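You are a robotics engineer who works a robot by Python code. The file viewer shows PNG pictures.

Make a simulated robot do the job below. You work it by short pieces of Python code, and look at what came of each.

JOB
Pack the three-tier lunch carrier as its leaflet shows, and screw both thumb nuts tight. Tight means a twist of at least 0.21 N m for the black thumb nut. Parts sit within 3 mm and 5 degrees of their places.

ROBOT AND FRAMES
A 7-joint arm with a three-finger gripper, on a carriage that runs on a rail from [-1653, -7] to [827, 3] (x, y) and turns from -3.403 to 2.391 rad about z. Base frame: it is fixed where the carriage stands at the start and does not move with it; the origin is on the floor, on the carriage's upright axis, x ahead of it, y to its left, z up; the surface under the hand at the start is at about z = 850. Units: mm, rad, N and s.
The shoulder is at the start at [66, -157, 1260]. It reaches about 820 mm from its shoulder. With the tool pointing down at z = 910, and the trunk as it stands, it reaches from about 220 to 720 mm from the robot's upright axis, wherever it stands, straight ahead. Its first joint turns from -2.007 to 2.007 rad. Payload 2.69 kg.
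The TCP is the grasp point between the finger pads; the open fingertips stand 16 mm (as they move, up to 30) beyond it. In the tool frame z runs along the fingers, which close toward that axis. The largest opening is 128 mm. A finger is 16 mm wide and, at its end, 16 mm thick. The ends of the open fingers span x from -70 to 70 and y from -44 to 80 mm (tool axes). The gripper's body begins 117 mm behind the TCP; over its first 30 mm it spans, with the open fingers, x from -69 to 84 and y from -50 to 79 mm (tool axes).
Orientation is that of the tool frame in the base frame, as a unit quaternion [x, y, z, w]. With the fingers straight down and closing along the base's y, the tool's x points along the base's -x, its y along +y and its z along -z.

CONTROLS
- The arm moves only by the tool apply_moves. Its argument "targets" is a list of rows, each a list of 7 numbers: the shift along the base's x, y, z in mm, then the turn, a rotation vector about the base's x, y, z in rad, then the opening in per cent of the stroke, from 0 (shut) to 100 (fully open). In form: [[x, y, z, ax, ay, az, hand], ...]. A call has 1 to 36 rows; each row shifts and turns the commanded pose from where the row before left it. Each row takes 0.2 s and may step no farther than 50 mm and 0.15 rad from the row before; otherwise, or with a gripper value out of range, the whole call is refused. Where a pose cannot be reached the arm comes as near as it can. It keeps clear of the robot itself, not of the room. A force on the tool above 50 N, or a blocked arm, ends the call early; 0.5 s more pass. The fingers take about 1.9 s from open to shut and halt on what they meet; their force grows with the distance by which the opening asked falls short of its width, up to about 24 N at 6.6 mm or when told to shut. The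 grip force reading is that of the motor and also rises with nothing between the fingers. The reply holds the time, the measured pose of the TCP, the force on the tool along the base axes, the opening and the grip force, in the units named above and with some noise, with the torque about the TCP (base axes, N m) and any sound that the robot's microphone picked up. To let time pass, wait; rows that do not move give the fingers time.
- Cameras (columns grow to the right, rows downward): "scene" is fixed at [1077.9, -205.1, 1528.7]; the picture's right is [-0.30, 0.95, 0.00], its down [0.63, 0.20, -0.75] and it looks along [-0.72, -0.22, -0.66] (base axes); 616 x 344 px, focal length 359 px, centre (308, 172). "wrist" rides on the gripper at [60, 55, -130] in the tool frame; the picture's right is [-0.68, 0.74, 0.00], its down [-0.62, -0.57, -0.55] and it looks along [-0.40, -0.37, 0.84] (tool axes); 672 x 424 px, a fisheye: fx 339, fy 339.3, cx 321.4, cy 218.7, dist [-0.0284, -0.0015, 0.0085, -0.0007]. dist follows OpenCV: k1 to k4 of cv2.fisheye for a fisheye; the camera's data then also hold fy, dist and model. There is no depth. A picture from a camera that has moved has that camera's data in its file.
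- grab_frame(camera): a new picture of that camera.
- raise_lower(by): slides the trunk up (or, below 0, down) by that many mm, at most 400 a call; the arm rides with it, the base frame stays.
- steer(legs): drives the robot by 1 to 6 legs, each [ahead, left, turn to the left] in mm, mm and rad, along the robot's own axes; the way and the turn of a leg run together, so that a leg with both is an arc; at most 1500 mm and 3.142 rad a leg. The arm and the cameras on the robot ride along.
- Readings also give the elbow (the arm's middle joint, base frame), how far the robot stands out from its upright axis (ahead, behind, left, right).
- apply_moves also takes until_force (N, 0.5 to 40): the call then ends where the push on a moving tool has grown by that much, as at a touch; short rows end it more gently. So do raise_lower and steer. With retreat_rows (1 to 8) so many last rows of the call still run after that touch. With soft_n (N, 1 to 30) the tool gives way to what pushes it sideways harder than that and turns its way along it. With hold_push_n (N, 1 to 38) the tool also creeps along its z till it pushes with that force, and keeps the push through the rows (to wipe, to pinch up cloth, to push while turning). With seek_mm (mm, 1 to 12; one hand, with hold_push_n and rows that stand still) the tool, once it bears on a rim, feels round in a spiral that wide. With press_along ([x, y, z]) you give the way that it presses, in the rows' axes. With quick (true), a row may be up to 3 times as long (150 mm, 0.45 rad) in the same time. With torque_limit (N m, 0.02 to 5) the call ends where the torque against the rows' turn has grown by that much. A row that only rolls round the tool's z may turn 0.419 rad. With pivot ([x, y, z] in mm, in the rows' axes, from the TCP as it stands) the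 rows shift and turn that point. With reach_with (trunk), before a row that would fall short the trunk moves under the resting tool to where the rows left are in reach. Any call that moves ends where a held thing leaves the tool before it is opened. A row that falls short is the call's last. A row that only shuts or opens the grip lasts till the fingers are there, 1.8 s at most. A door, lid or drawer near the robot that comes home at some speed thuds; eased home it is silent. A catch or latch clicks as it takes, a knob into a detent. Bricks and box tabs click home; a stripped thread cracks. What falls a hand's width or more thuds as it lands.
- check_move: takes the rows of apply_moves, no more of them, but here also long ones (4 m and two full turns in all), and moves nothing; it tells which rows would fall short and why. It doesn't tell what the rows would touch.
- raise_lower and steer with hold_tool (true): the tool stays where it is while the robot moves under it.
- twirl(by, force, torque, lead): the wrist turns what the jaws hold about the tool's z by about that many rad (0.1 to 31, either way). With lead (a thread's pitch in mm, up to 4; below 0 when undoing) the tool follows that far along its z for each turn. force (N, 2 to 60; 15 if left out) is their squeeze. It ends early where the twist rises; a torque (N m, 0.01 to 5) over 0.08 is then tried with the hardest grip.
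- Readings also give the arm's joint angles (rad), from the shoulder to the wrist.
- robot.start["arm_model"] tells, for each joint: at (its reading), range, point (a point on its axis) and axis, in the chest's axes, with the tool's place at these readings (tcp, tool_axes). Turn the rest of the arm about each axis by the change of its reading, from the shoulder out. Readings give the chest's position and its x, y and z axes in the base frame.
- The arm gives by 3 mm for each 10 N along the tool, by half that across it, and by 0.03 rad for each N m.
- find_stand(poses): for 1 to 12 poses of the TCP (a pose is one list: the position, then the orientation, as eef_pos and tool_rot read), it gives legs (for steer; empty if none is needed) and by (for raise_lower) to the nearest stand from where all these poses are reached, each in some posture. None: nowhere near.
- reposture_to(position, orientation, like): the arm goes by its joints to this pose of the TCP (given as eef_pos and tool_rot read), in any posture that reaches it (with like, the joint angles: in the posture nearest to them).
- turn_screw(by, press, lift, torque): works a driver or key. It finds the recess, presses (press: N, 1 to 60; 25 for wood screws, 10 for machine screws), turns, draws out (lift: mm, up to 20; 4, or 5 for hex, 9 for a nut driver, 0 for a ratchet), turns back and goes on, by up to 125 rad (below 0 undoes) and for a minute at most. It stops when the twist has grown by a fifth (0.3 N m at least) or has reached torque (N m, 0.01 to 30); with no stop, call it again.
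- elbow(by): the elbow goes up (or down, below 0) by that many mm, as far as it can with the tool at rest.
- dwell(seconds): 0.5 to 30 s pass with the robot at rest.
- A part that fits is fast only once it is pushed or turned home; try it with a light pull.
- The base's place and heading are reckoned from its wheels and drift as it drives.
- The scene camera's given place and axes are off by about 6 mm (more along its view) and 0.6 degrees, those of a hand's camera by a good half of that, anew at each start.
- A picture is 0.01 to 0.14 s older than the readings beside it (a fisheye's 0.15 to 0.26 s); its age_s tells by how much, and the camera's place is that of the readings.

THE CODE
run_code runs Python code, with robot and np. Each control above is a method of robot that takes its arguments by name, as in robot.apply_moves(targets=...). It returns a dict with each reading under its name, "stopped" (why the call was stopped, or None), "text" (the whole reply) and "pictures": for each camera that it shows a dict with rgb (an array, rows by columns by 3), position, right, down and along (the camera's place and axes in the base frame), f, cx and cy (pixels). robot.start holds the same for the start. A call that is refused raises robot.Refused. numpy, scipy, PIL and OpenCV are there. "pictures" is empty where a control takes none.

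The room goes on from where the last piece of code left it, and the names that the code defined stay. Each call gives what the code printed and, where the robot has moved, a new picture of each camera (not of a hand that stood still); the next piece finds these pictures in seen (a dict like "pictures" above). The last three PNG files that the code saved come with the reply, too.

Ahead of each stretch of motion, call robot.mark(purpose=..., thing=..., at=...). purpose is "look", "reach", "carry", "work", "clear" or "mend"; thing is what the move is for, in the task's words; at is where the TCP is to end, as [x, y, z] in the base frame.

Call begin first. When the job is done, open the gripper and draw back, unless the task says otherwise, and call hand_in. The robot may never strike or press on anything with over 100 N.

Request:
begin()

```text
The code runs in /workdir/runs/start0.
time_s: 0.0
eef_pos: [103.7, -418.8, 1163.9]
tool_rot: [0.0, 1.0, 0.0, 0.0]
contact_force: [-0.9, -0.2, -0.3]
moment: [0.02, -0.04, 0.02]
gripper_width: 128.4
finger_force: 0.0
joint angles: [1.531, -0.101, 0.094, 2.152, -0.281, 1.047, -1.712]
elbow: [74.8, -219.1, 1565.3]
trunk travel left (down, up): [-897.0, 93.0]
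robot x, y, heading: [-2.4, -1.6, -0.002]
stands out: [1038.0, 1863.0, 233.0, 471.0]
chest position: [0.7, 0.3, 1280.3]
chest axes: [[1.0, 0.0, 0.0], [0.0, 1.0, 0.0], [0.0, 0.0, 1.0]]
at 0 s; pictures: scene, wrist
```

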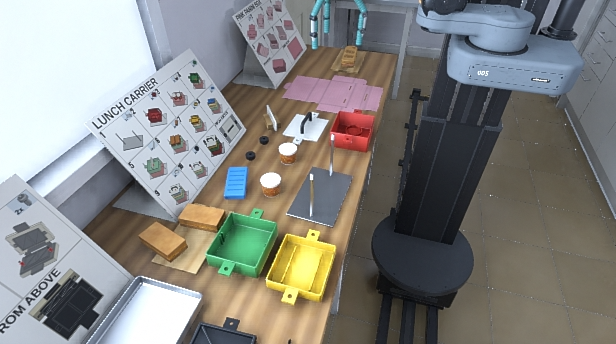

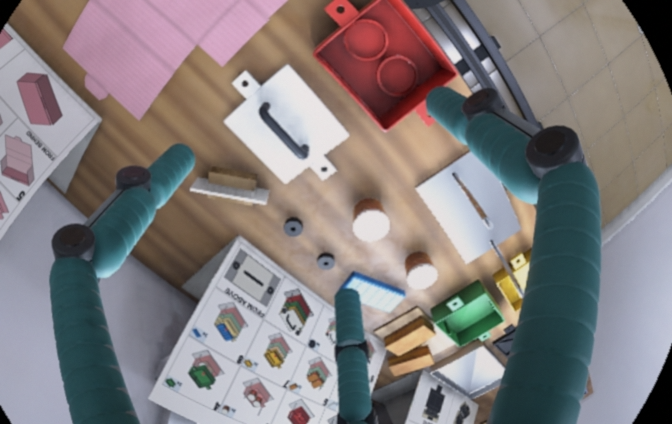

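```python
from PIL import Image
import cv2, os
s=robot.start
print({k:v for k,v in s.items() if k not in('pictures',)})
for k,p in s['pictures'].items():
    print(k,{a:b for a,b in p.items() if a!='rgb'})
def crop(p,box,sc,name):
    rgb=p['rgb'] if isinstance(p,dict) else p
    im=Image.fromarray(np.asarray(rgb).astype(np.uint8)).crop(box)
    im=im.resize((int(im.width*sc),int(im.height*sc)),Image.LANCZOS); im.save(name)
crop(s['pictures']['scene'],(80,40,260,230),6,'a.png')
crop(s['pictures']['wrist'],(140,220,400,424),5,'b.png')
crop(s['pictures']['scene'],(130,80,400,320),4.5,'c.png')
```

```text
{'stopped': None, 'text': 'time_s: 0.0\neef_pos: [103.7, -418.8, 1163.9]\ntool_rot: [0.0, 1.0, 0.0, 0.0]\ncontact_force: [-0.9, -0.2, -0.3]\nmoment: [0.02, -0.04, 0.02]\ngripper_width: 128.4\nfinger_force: 0.0\njoint angles: [1.531, -0.101, 0.094, 2.152, -0.281, 1.047, -1.712]\nelbow: [74.8, -219.1, 1565.3]\ntrunk travel left (down, up): [-897.0, 93.0]\nrobot x, y, heading: [-2.4, -1.6, -0.002]\nstands out: [1038.0, 1863.0, 233.0, 471.0]\nchest position: [0.7, 0.3, 1280.3]\nchest axes: [[1.0, 0.0, 0.0], [0.0, 1.0, 0.0], [0.0, 0.0, 1.0]]', 'time_s': 0.0, 'eef_pos': [103.7, -418.8, 1163.9], 'tool_rot': [0.0, 1.0, 0.0, 0.0], 'contact_force': [-0.9, -0.2, -0.3], 'moment': [0.02, -0.04, 0.02], 'gripper_width': 128.4, 'finger_force': 0.0, 'joint angles': [1.531, -0.101, 0.094, 2.152, -0.281, 1.047, -1.712], 'elbow': [74.8, -219.1, 1565.3], 'trunk travel left (down, up)': [-897.0, 93.0], 'robot x, y, heading': [-2.4, -1.6, -0.002], 'stands out': [1038.0, 1863.0, 233.0, 471.0], 'chest position': [0.7, 0.3, 1280.3], 'chest axes': [[1.0, 0.0, 0.0], [0.0, 1.0, 0.0], [0.0, 0.0, 1.0]], 'arm_model': {'at': [1.53153, -0.1014, 0.0939, 2.15182, -0.28135, 1.04772, -1.7113], 'range': [[-1.95477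, 1.95477], [-2.35619, 2.35619], [-0.31416, 2.70526], [0.03491, 2.56563], [-2.86234, 2.86234], [-2.86234, 2.86234], [-3.00197, 3.00197]], 'point': [[60.0, 0.0, -100.0], [66.2, -156.9, -20.0], [66.2, -156.9, 0.0], [74.9, -218.2, 282.7], [86.1, -297.5, 263.5], [103.5, -420.1, 164.4], [103.5, -420.1, 94.4]], 'axis': [[0.0, 0.0, -1.0], [0.0, 0.0, -1.0], [0.9901, 0.1403, 0.0], [0.9901, 0.1403, 0.0], [0.1096, -0.7731, -0.6248], [0.8574, -0.1212, -0.5002], [0.0, 0.0001, -1.0]], 'slides': [False, False, False, False, False, False, False], 'tcp': [103.5, -420.0, -115.6], 'tool_axes': [[-1.0, -0.0001, 0.0], [-0.0001, 1.0, 0.0001], [0.0, 0.0001, -1.0]]}}
scene {'position': array([1077.9, -205.1, 1528.7]), 'right': array([-0.2986,  0.9544,  0.    ]), 'down': array([ 0.6284,  0.1966, -0.7526]), 'along': array([-0.7183, -0.2247, -0.6585]), 'f': 359.4, 'cx': 308.0, 'cy': 172.0, 'age_s': 0.092}
wrist {'position': array([  43.8, -365.6, 1293. ]), 'right': array([ 6.768e-01,  7.362e-01, -2.000e-04]), 'down': array([ 0.6156, -0.5659,  0.5484]), 'along': array([ 0.4036, -0.3713, -0.8362]), 'f': 339.0, 'cx': 321.4, 'cy': 218.7, 'fy': 339.3, 'dist': array([-0.0284, -0.0015,  0.0085, -0.0007]), 'model': 'fisheye', 'age_s': 0.239}
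at 0 s; pictures: a.png, b.png, c.png
```

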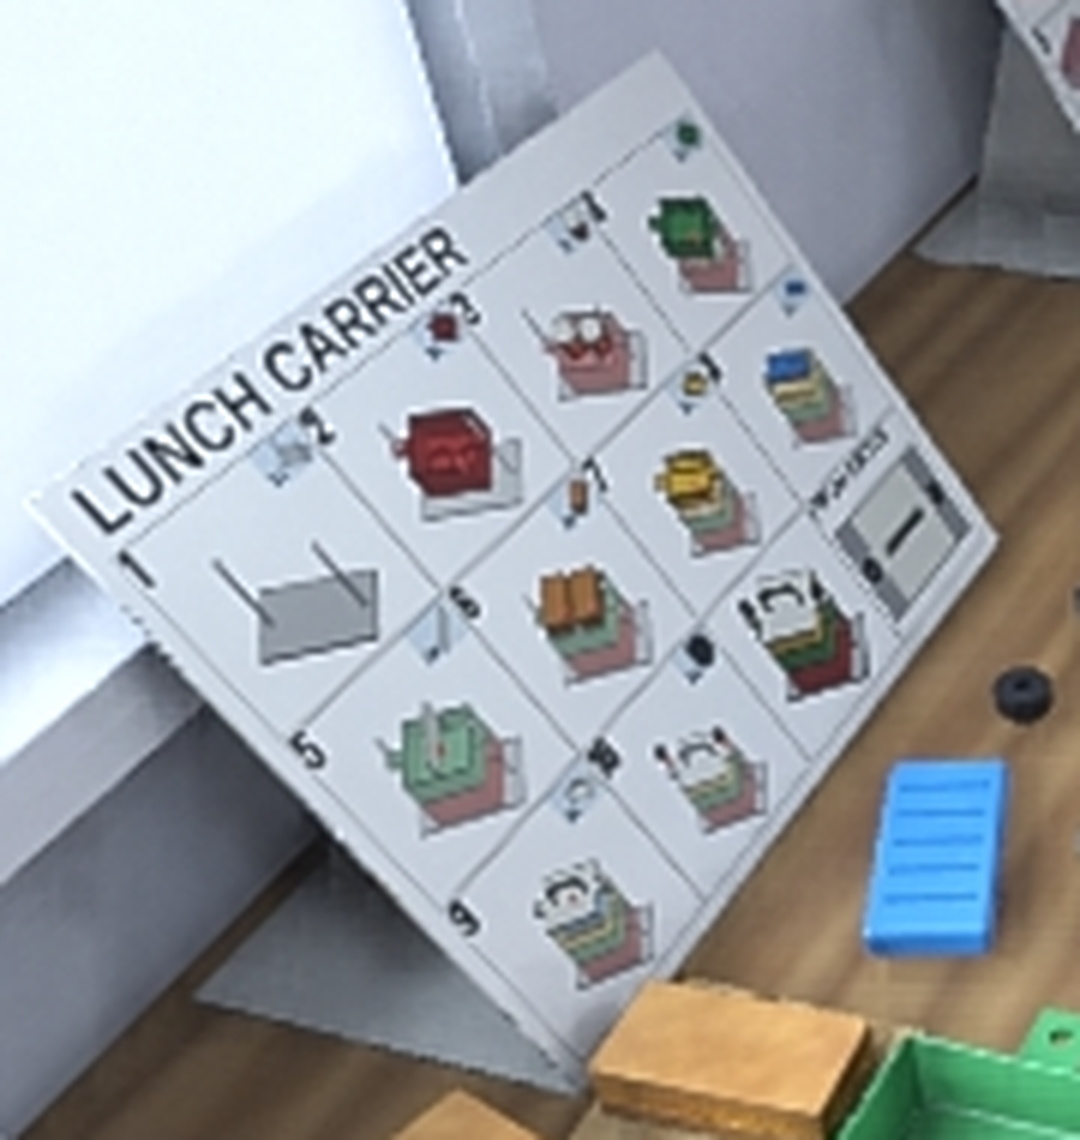

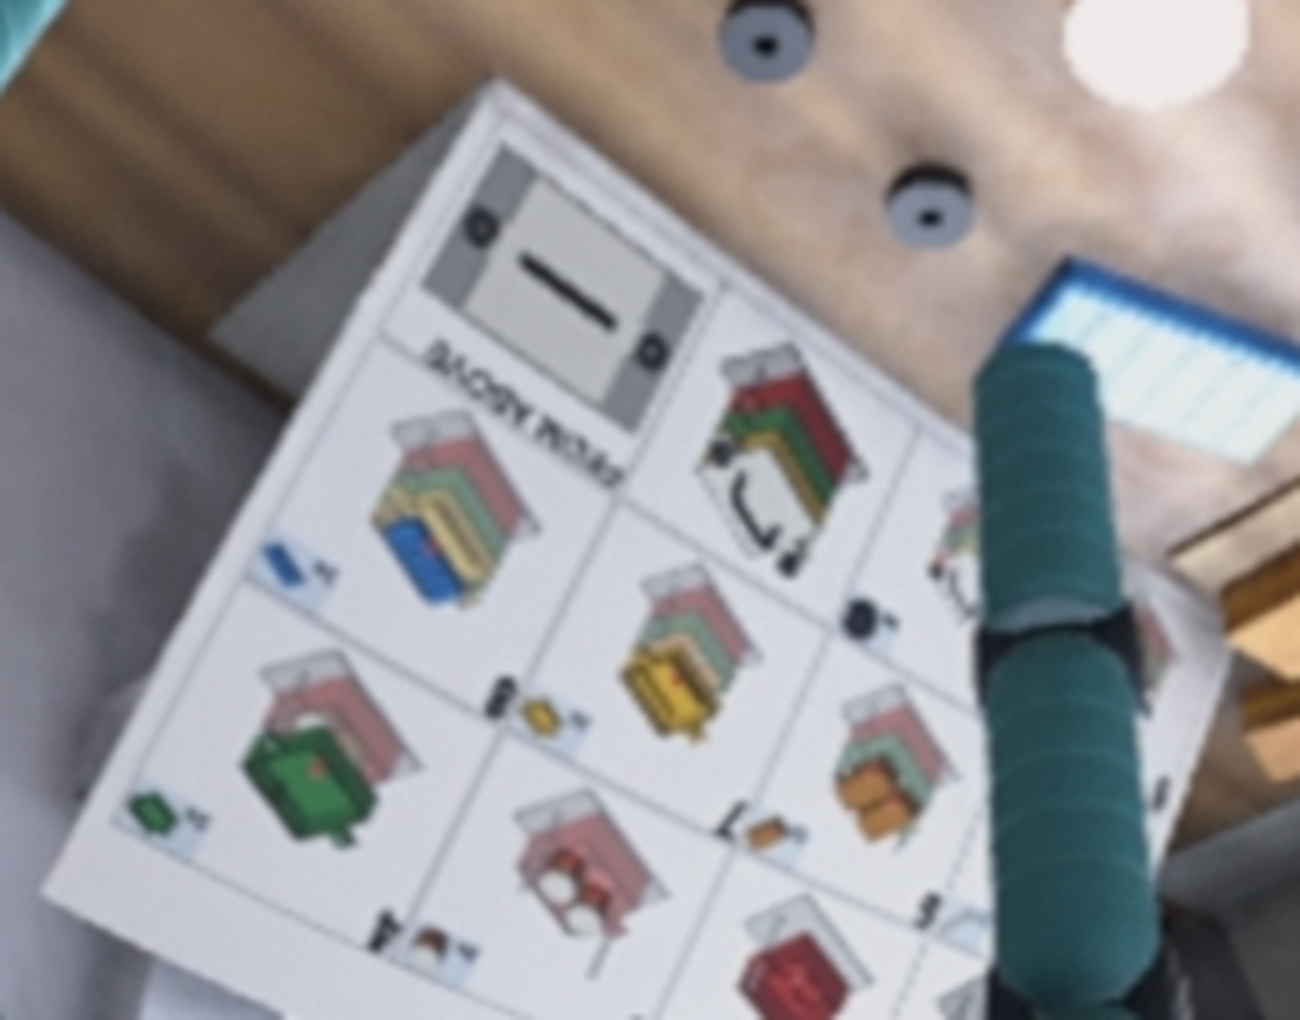

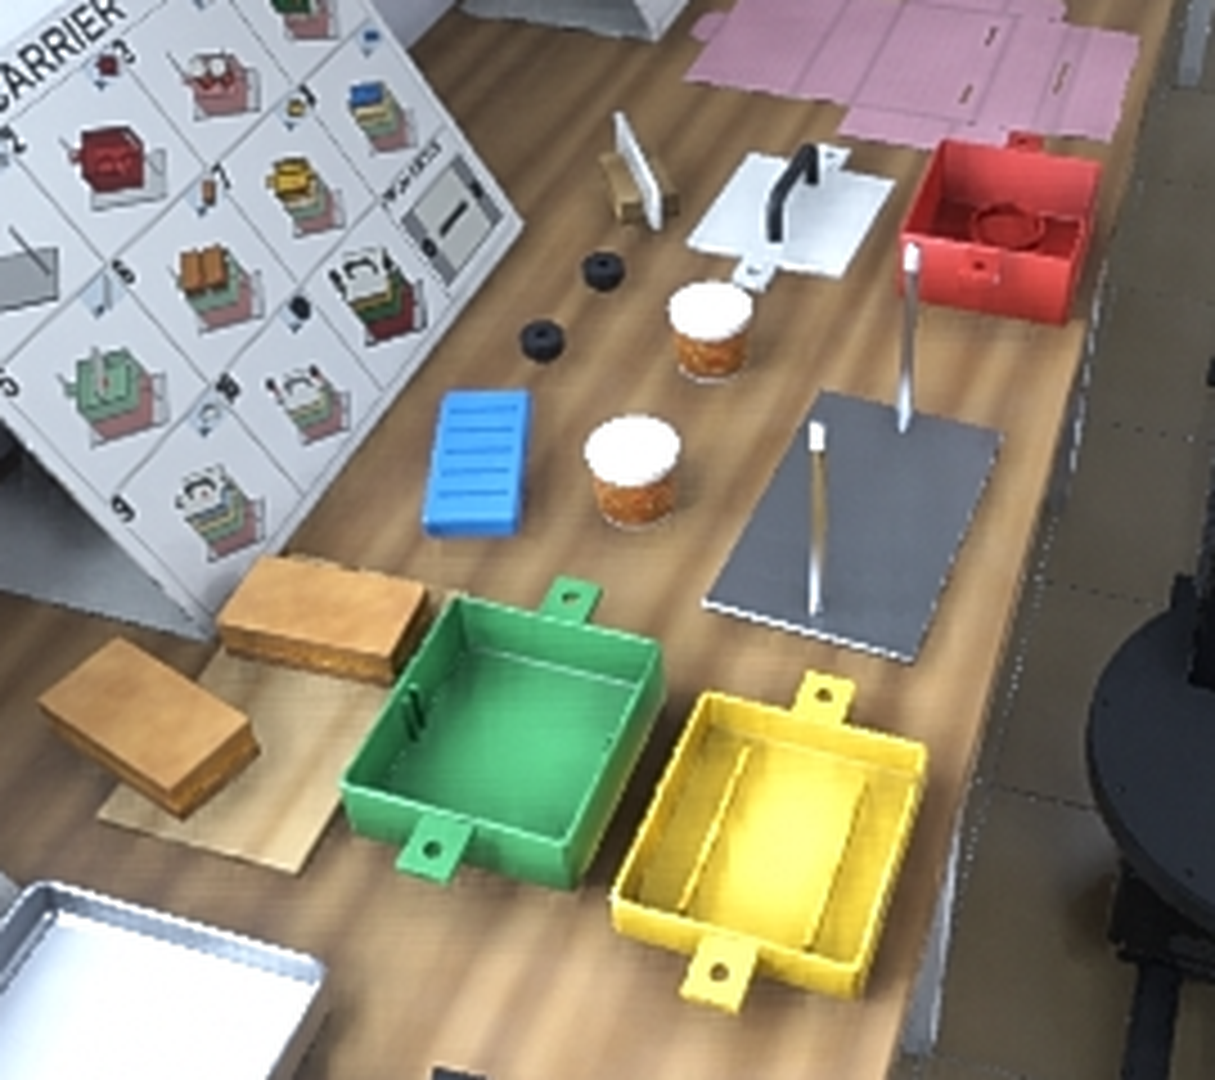

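```python
from scipy.spatial.transform import Rotation as Rot
from scipy.optimize import least_squares
def camR(p): return np.array([p['right'],p['down'],p['along']],float)
def proj(p,P):
    P=np.asarray(P,float); c=(P-np.asarray(p['position']))@camR(p).T
    if p.get('model')=='fisheye':
        r=np.hypot(c[...,0],c[...,1]); th=np.arctan2(r,c[...,2]); k=p['dist']
        td=th*(1+k[0]*th**2+k[1]*th**4+k[2]*th**6+k[3]*th**8)
        s=td/np.maximum(r,1e-9)
        return np.stack([p['f']*c[...,0]*s+p['cx'],p['fy']*c[...,1]*s+p['cy']],-1)
    return np.stack([p['f']*c[...,0]/c[...,2]+p['cx'],p['f']*c[...,1]/c[...,2]+p['cy']],-1)
def ray(p,uv):
    uv=np.asarray(uv,float)
    x=(uv[...,0]-p['cx'])/p['f']; y=(uv[...,1]-p['cy'])/p.get('fy',p['f'])
    if p.get('model')=='fisheye':
        td=np.hypot(x,y); th=td.copy() if hasattr(td,'copy') else td; k=p['dist']
        for _ in range(20):
            th=td/(1+k[0]*th**2+k[1]*th**4+k[2]*th**6+k[3]*th**8)
        s=np.sin(th)/np.maximum(td,1e-9); d=np.stack([x*s,y*s,np.cos(th)],-1)
    else:
        d=np.stack([x,y,np.ones_like(x)],-1)
    d=d@camR(p); return d/np.linalg.norm(d,axis=-1,keepdims=True)
def onz(p,uv,z):
    d=ray(p,uv); o=np.asarray(p['position']); t=(z-o[2])/d[...,2]; return o+d*t[...,None]
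def tri(obs):
    A=np.zeros((3,3));b=np.zeros(3)
    for p,uv in obs:
        d=ray(p,uv);M=np.eye(3)-np.outer(d,d);A+=M;b+=M@np.asarray(p['position'])
    X=np.linalg.solve(A,b)
    return X,[np.round(proj(p,X)-uv,1) for p,uv in obs]
def avg(cam,n=8):
    ps=[]
    for i in range(n):
        r=robot.grab_frame(camera=cam); ps.append(r['pictures'][cam])
    p=dict(ps[-1]); p['rgb']=np.mean([q['rgb'].astype(float) for q in ps],0)
    for k in('position','right','down','along'): p[k]=np.mean([q[k] for q in ps],0)
    return p
def sample(p,P):
    uv=proj(p,P).astype(np.float32)
    return np.clip(cv2.remap(np.asarray(p['rgb'],np.float32),uv[...,0],uv[...,1],cv2.INTER_CUBIC),0,255).astype(np.uint8)
def ortho(p,x0,x1,y0,y1,z,sc,name,grid=50):
    xs=np.arange(x0,x1,1/sc); ys=np.arange(y1,y0,-1/sc)
    X,Y=np.meshgrid(xs,ys); im=sample(p,np.stack([X,Y,np.full_like(X,z)],-1)).copy()
    if grid:
        ov=im.copy()
        for x in np.arange(np.ceil(x0/grid)*grid,x1,grid):
            u=int(round((x-x0)*sc)); cv2.line(ov,(u,0),(u,im.shape[0]),(0,255,255),1); 
        for y in np.arange(np.ceil(y0/grid)*grid,y1,grid):
            v=int(round((y1-y)*sc)); cv2.line(ov,(0,v),(im.shape[1],v),(0,255,255),1)
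        im=cv2.addWeighted(im,.7,ov,.3,0)
        for x in np.arange(np.ceil(x0/grid)*grid,x1,grid): cv2.putText(im,'%d'%x,(int((x-x0)*sc)+2,12),0,.4,(255,255,0),1)
        for y in np.arange(np.ceil(y0/grid)*grid,y1,grid): cv2.putText(im,'%d'%y,(2,int((y1-y)*sc)-2),0,.4,(255,255,0),1)
    if name: Image.fromarray(im).save(name)
    return im
r=robot.grab_frame(camera='scene'); print(r.keys(), r['text'])
S0=avg('scene',12); W0=avg('wrist',12)
print({k:v for k,v in W0.items() if k!='rgb'})
ortho(S0,-200,750,-850,-200,850,1.5,'a.png')
ortho(W0,-200,750,-850,-200,850,1.5,'b.png')
crop(W0,(0,0,672,424),2.2,'c.png')
```

```text
dict_keys(['stopped', 'text', 'taken', 'pictures']) taken
{'position': array([  43.8, -365.6, 1293. ]), 'right': array([ 6.768e-01,  7.362e-01, -2.000e-04]), 'down': array([ 0.6156, -0.5659,  0.5484]), 'along': array([ 0.4036, -0.3713, -0.8362]), 'f': 339.0, 'cx': 321.4, 'cy': 218.7, 'fy': 339.3, 'dist': array([-0.0284, -0.0015,  0.0085, -0.0007]), 'model': 'fisheye', 'age_s': 0.239}
at 0 s; pictures: a.png, b.png, c.png
```

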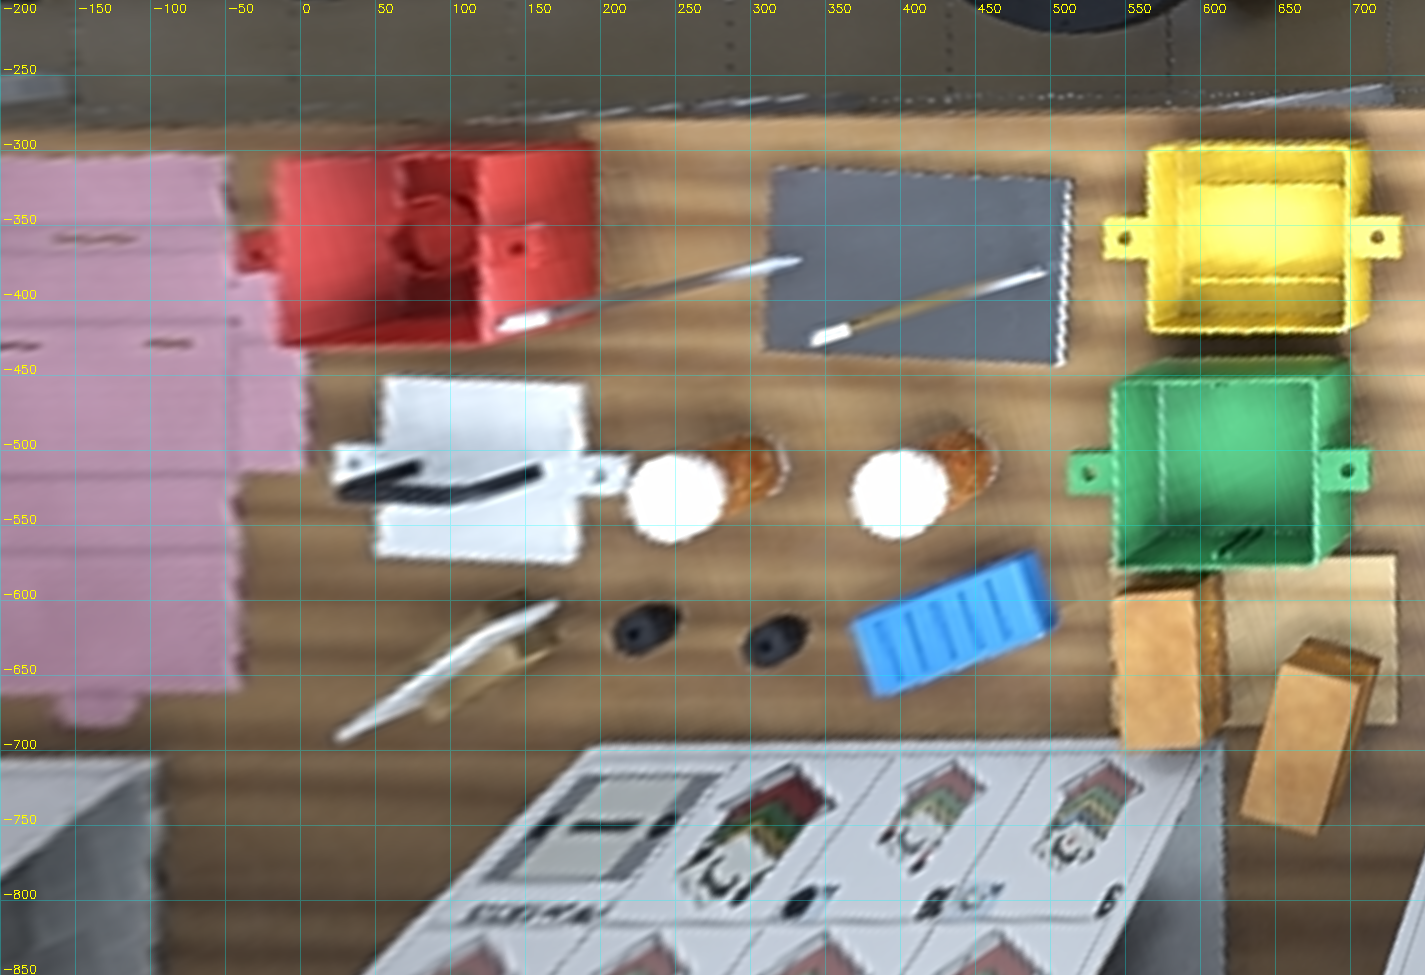

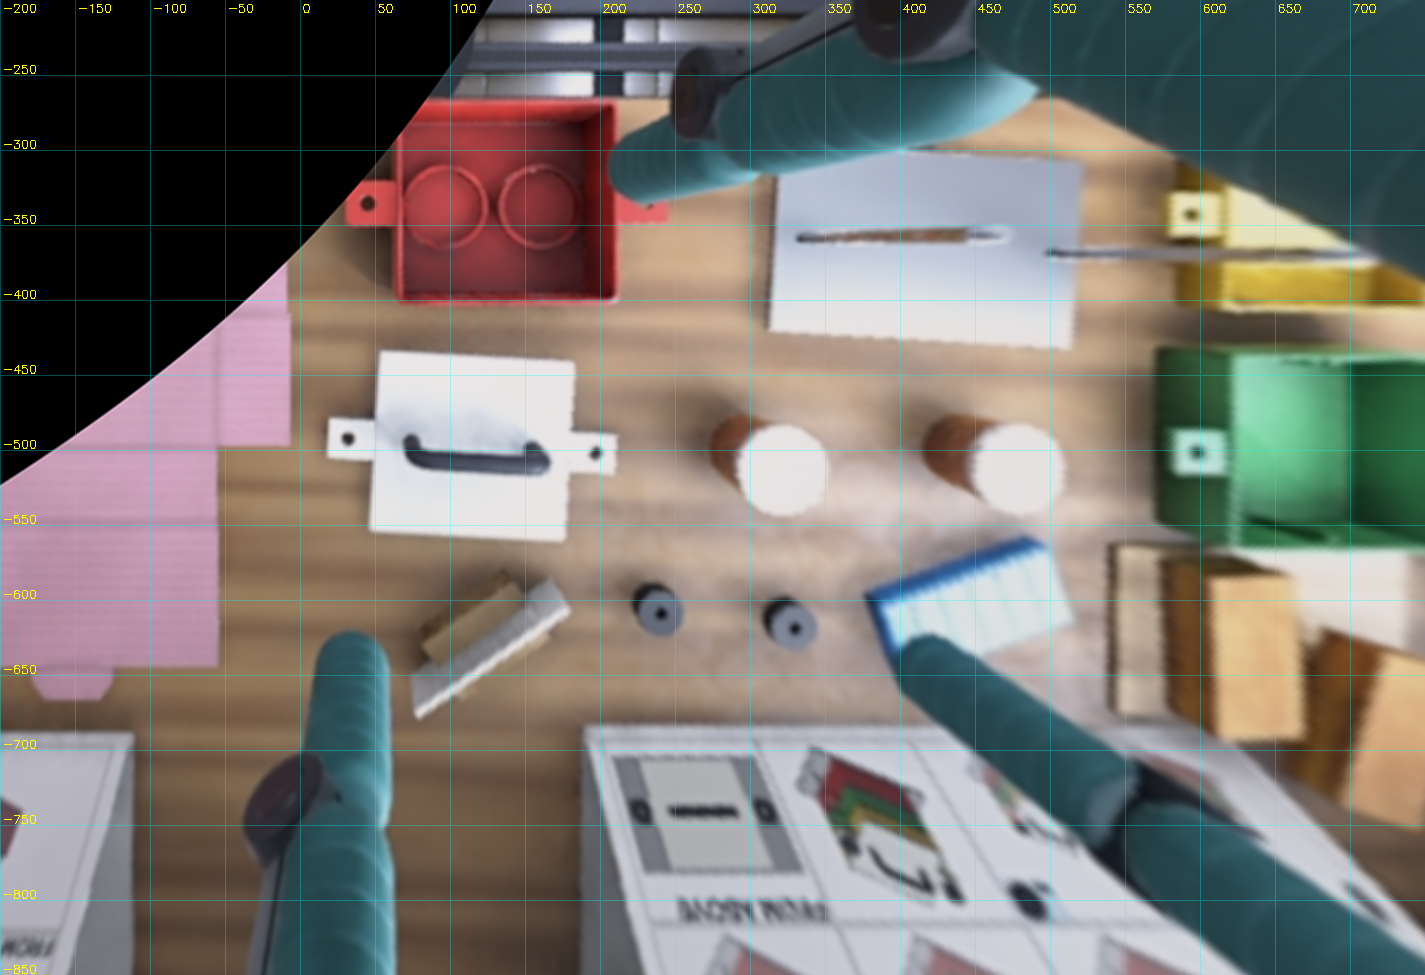

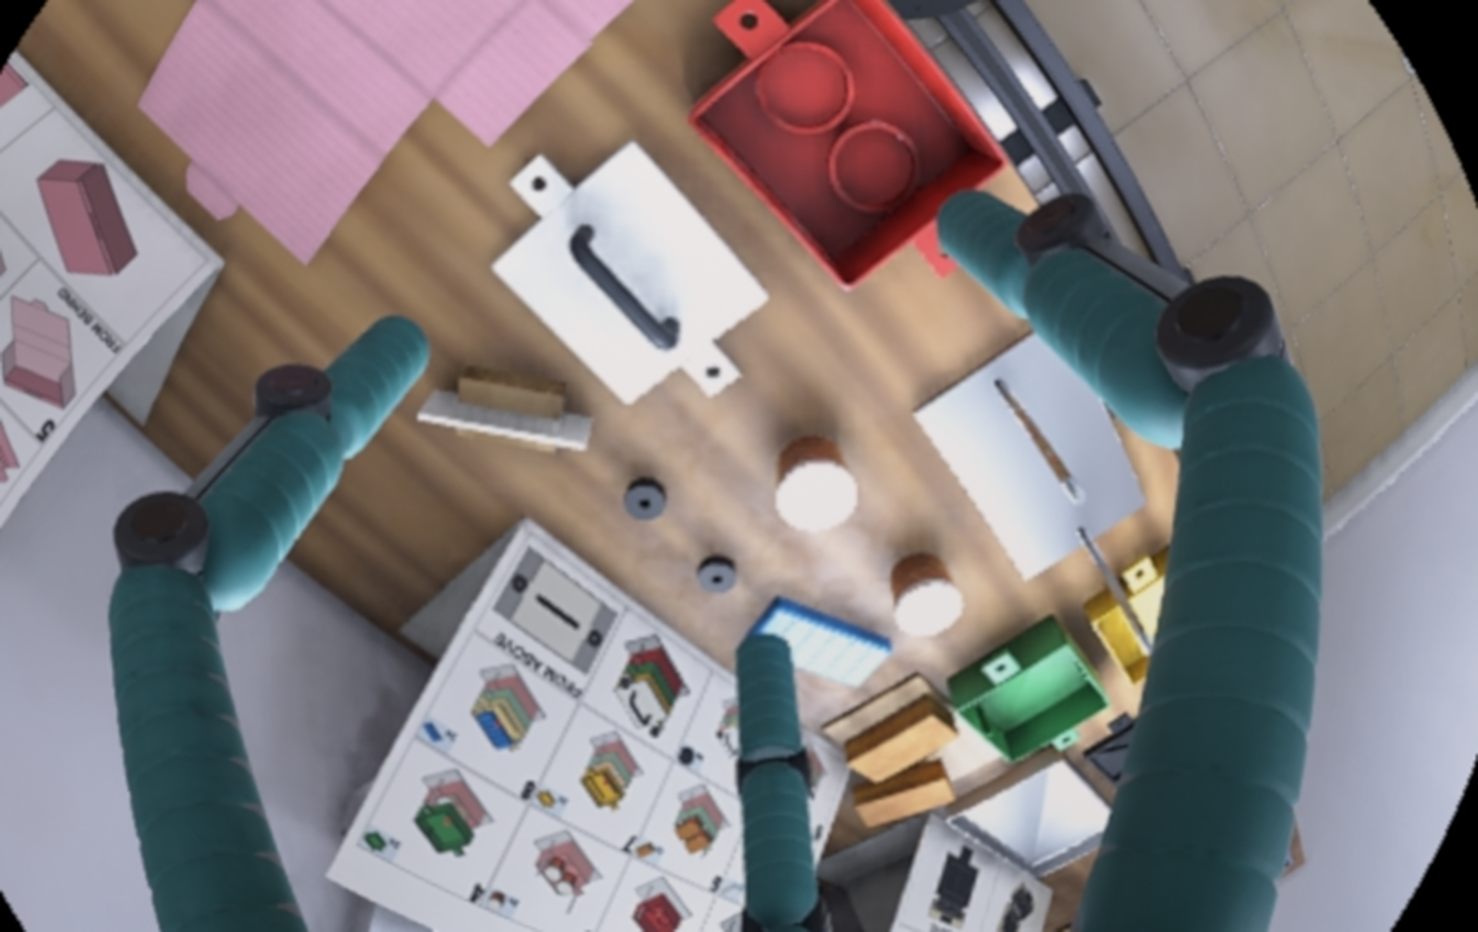

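```python
def zoom(p,box,sc,name,pts=None,lines=None,step=10,gamma=1.0):
    rgb=np.asarray(p['rgb'],np.float32)
    x0,y0,x1,y1=box
    U,V=np.meshgrid(x0+np.arange(int((x1-x0)*sc))/sc,y0+np.arange(int((y1-y0)*sc))/sc)
    im=np.clip(cv2.remap(rgb,U.astype(np.float32),V.astype(np.float32),cv2.INTER_CUBIC),0,255)
    im=(255*(im/255)**gamma).astype(np.uint8).copy()
    for x in range(int(np.ceil(x0/step)*step),int(x1),step):
        u=int((x-x0)*sc); cv2.line(im,(u,0),(u,6),(255,255,0),1); cv2.putText(im,str(x),(u-10,18),0,.35,(255,255,0),1)
    for y in range(int(np.ceil(y0/step)*step),int(y1),step):
        v=int((y-y0)*sc); cv2.line(im,(0,v),(6,v),(255,255,0),1); cv2.putText(im,str(y),(8,v+4),0,.35,(255,255,0),1)
    if lines is not None:
        for L in lines:
            L=np.asarray(L,float); Q=np.concatenate([np.linspace(L[i],L[i+1],8) for i in range(len(L)-1)])
            uv=(proj(p,Q)-[x0,y0])*sc
            cv2.polylines(im,[np.round(uv*16).astype(np.int32)],False,(255,0,255),1,cv2.LINE_AA,4)
    if pts is not None:
        for q in pts:
            q=np.asarray(q,float); uv=((proj(p,q) if len(q)==3 else q)-[x0,y0])*sc
            cv2.drawMarker(im,(int(round(uv[0])),int(round(uv[1]))),(0,255,255),cv2.MARKER_CROSS,9,1)
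    if name: Image.fromarray(im).save(name)
    return im
zoom(S0,(240,95,380,230),8,'a.png')
zoom(S0,(130,160,340,310),6,'b.png')
zoom(W0,(180,0,460,280),4.5,'c.png')
```

```text
at 0 s; pictures: a.png, b.png, c.png
```

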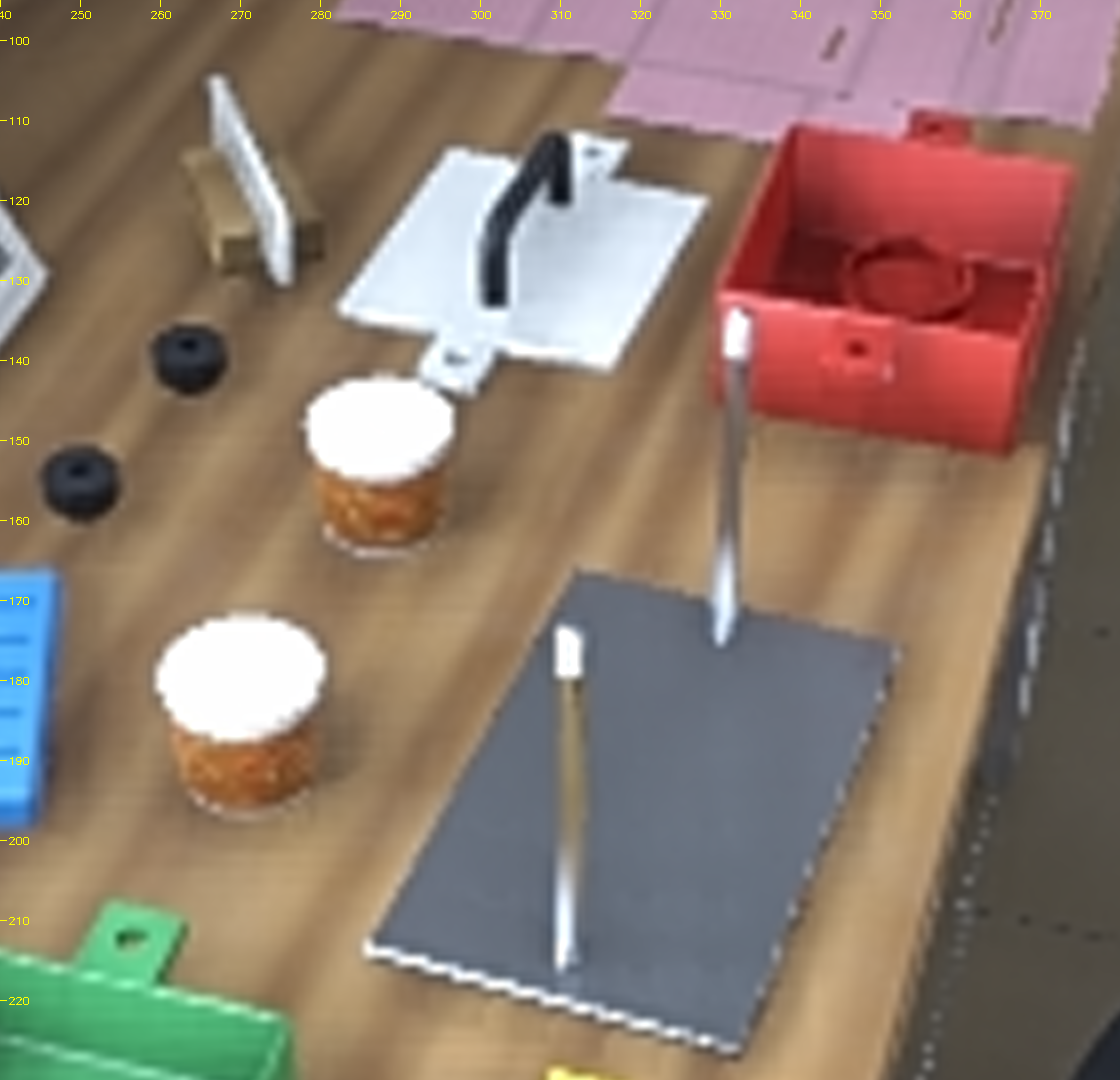

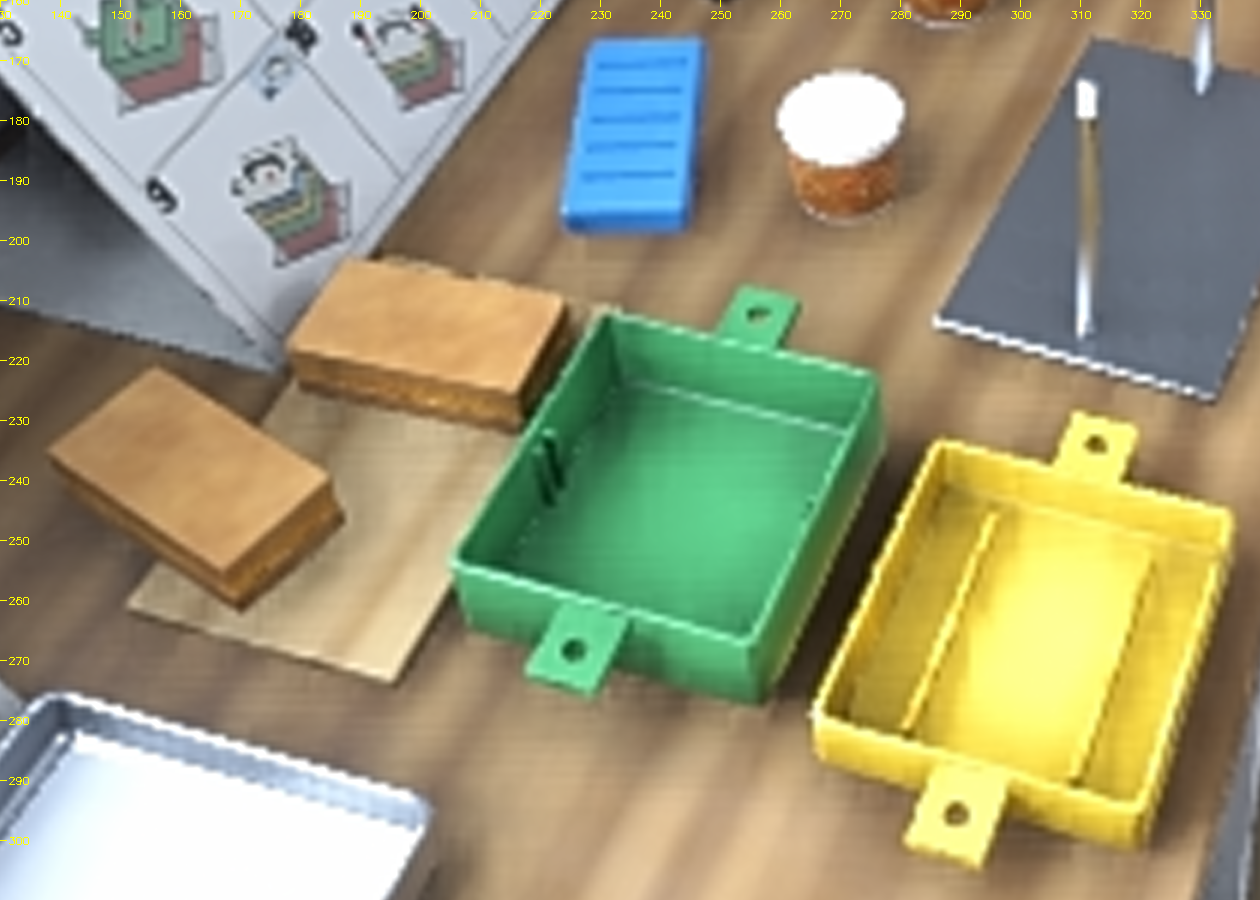

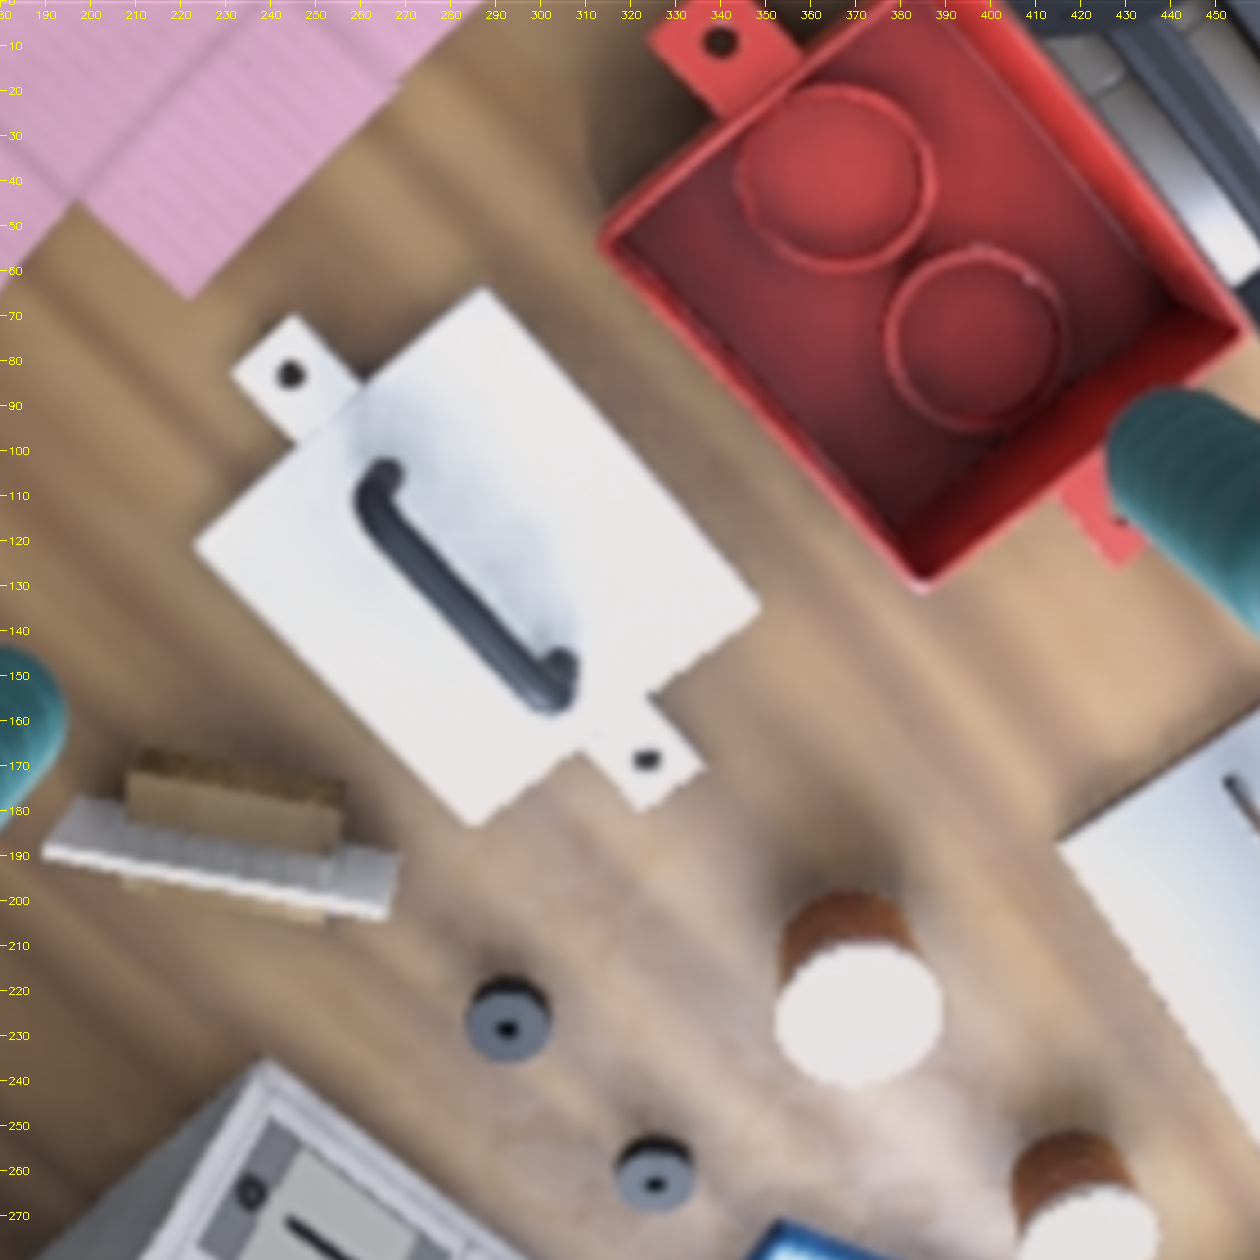

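```python
zoom(W0,(330,140,550,390),5.5,'a.png')
zoom(S0,(80,40,260,230),6,'b.png')
zoom(W0,(140,220,400,424),5,'c.png')
```

```text
at 0 s; pictures: a.png, b.png, c.png
```

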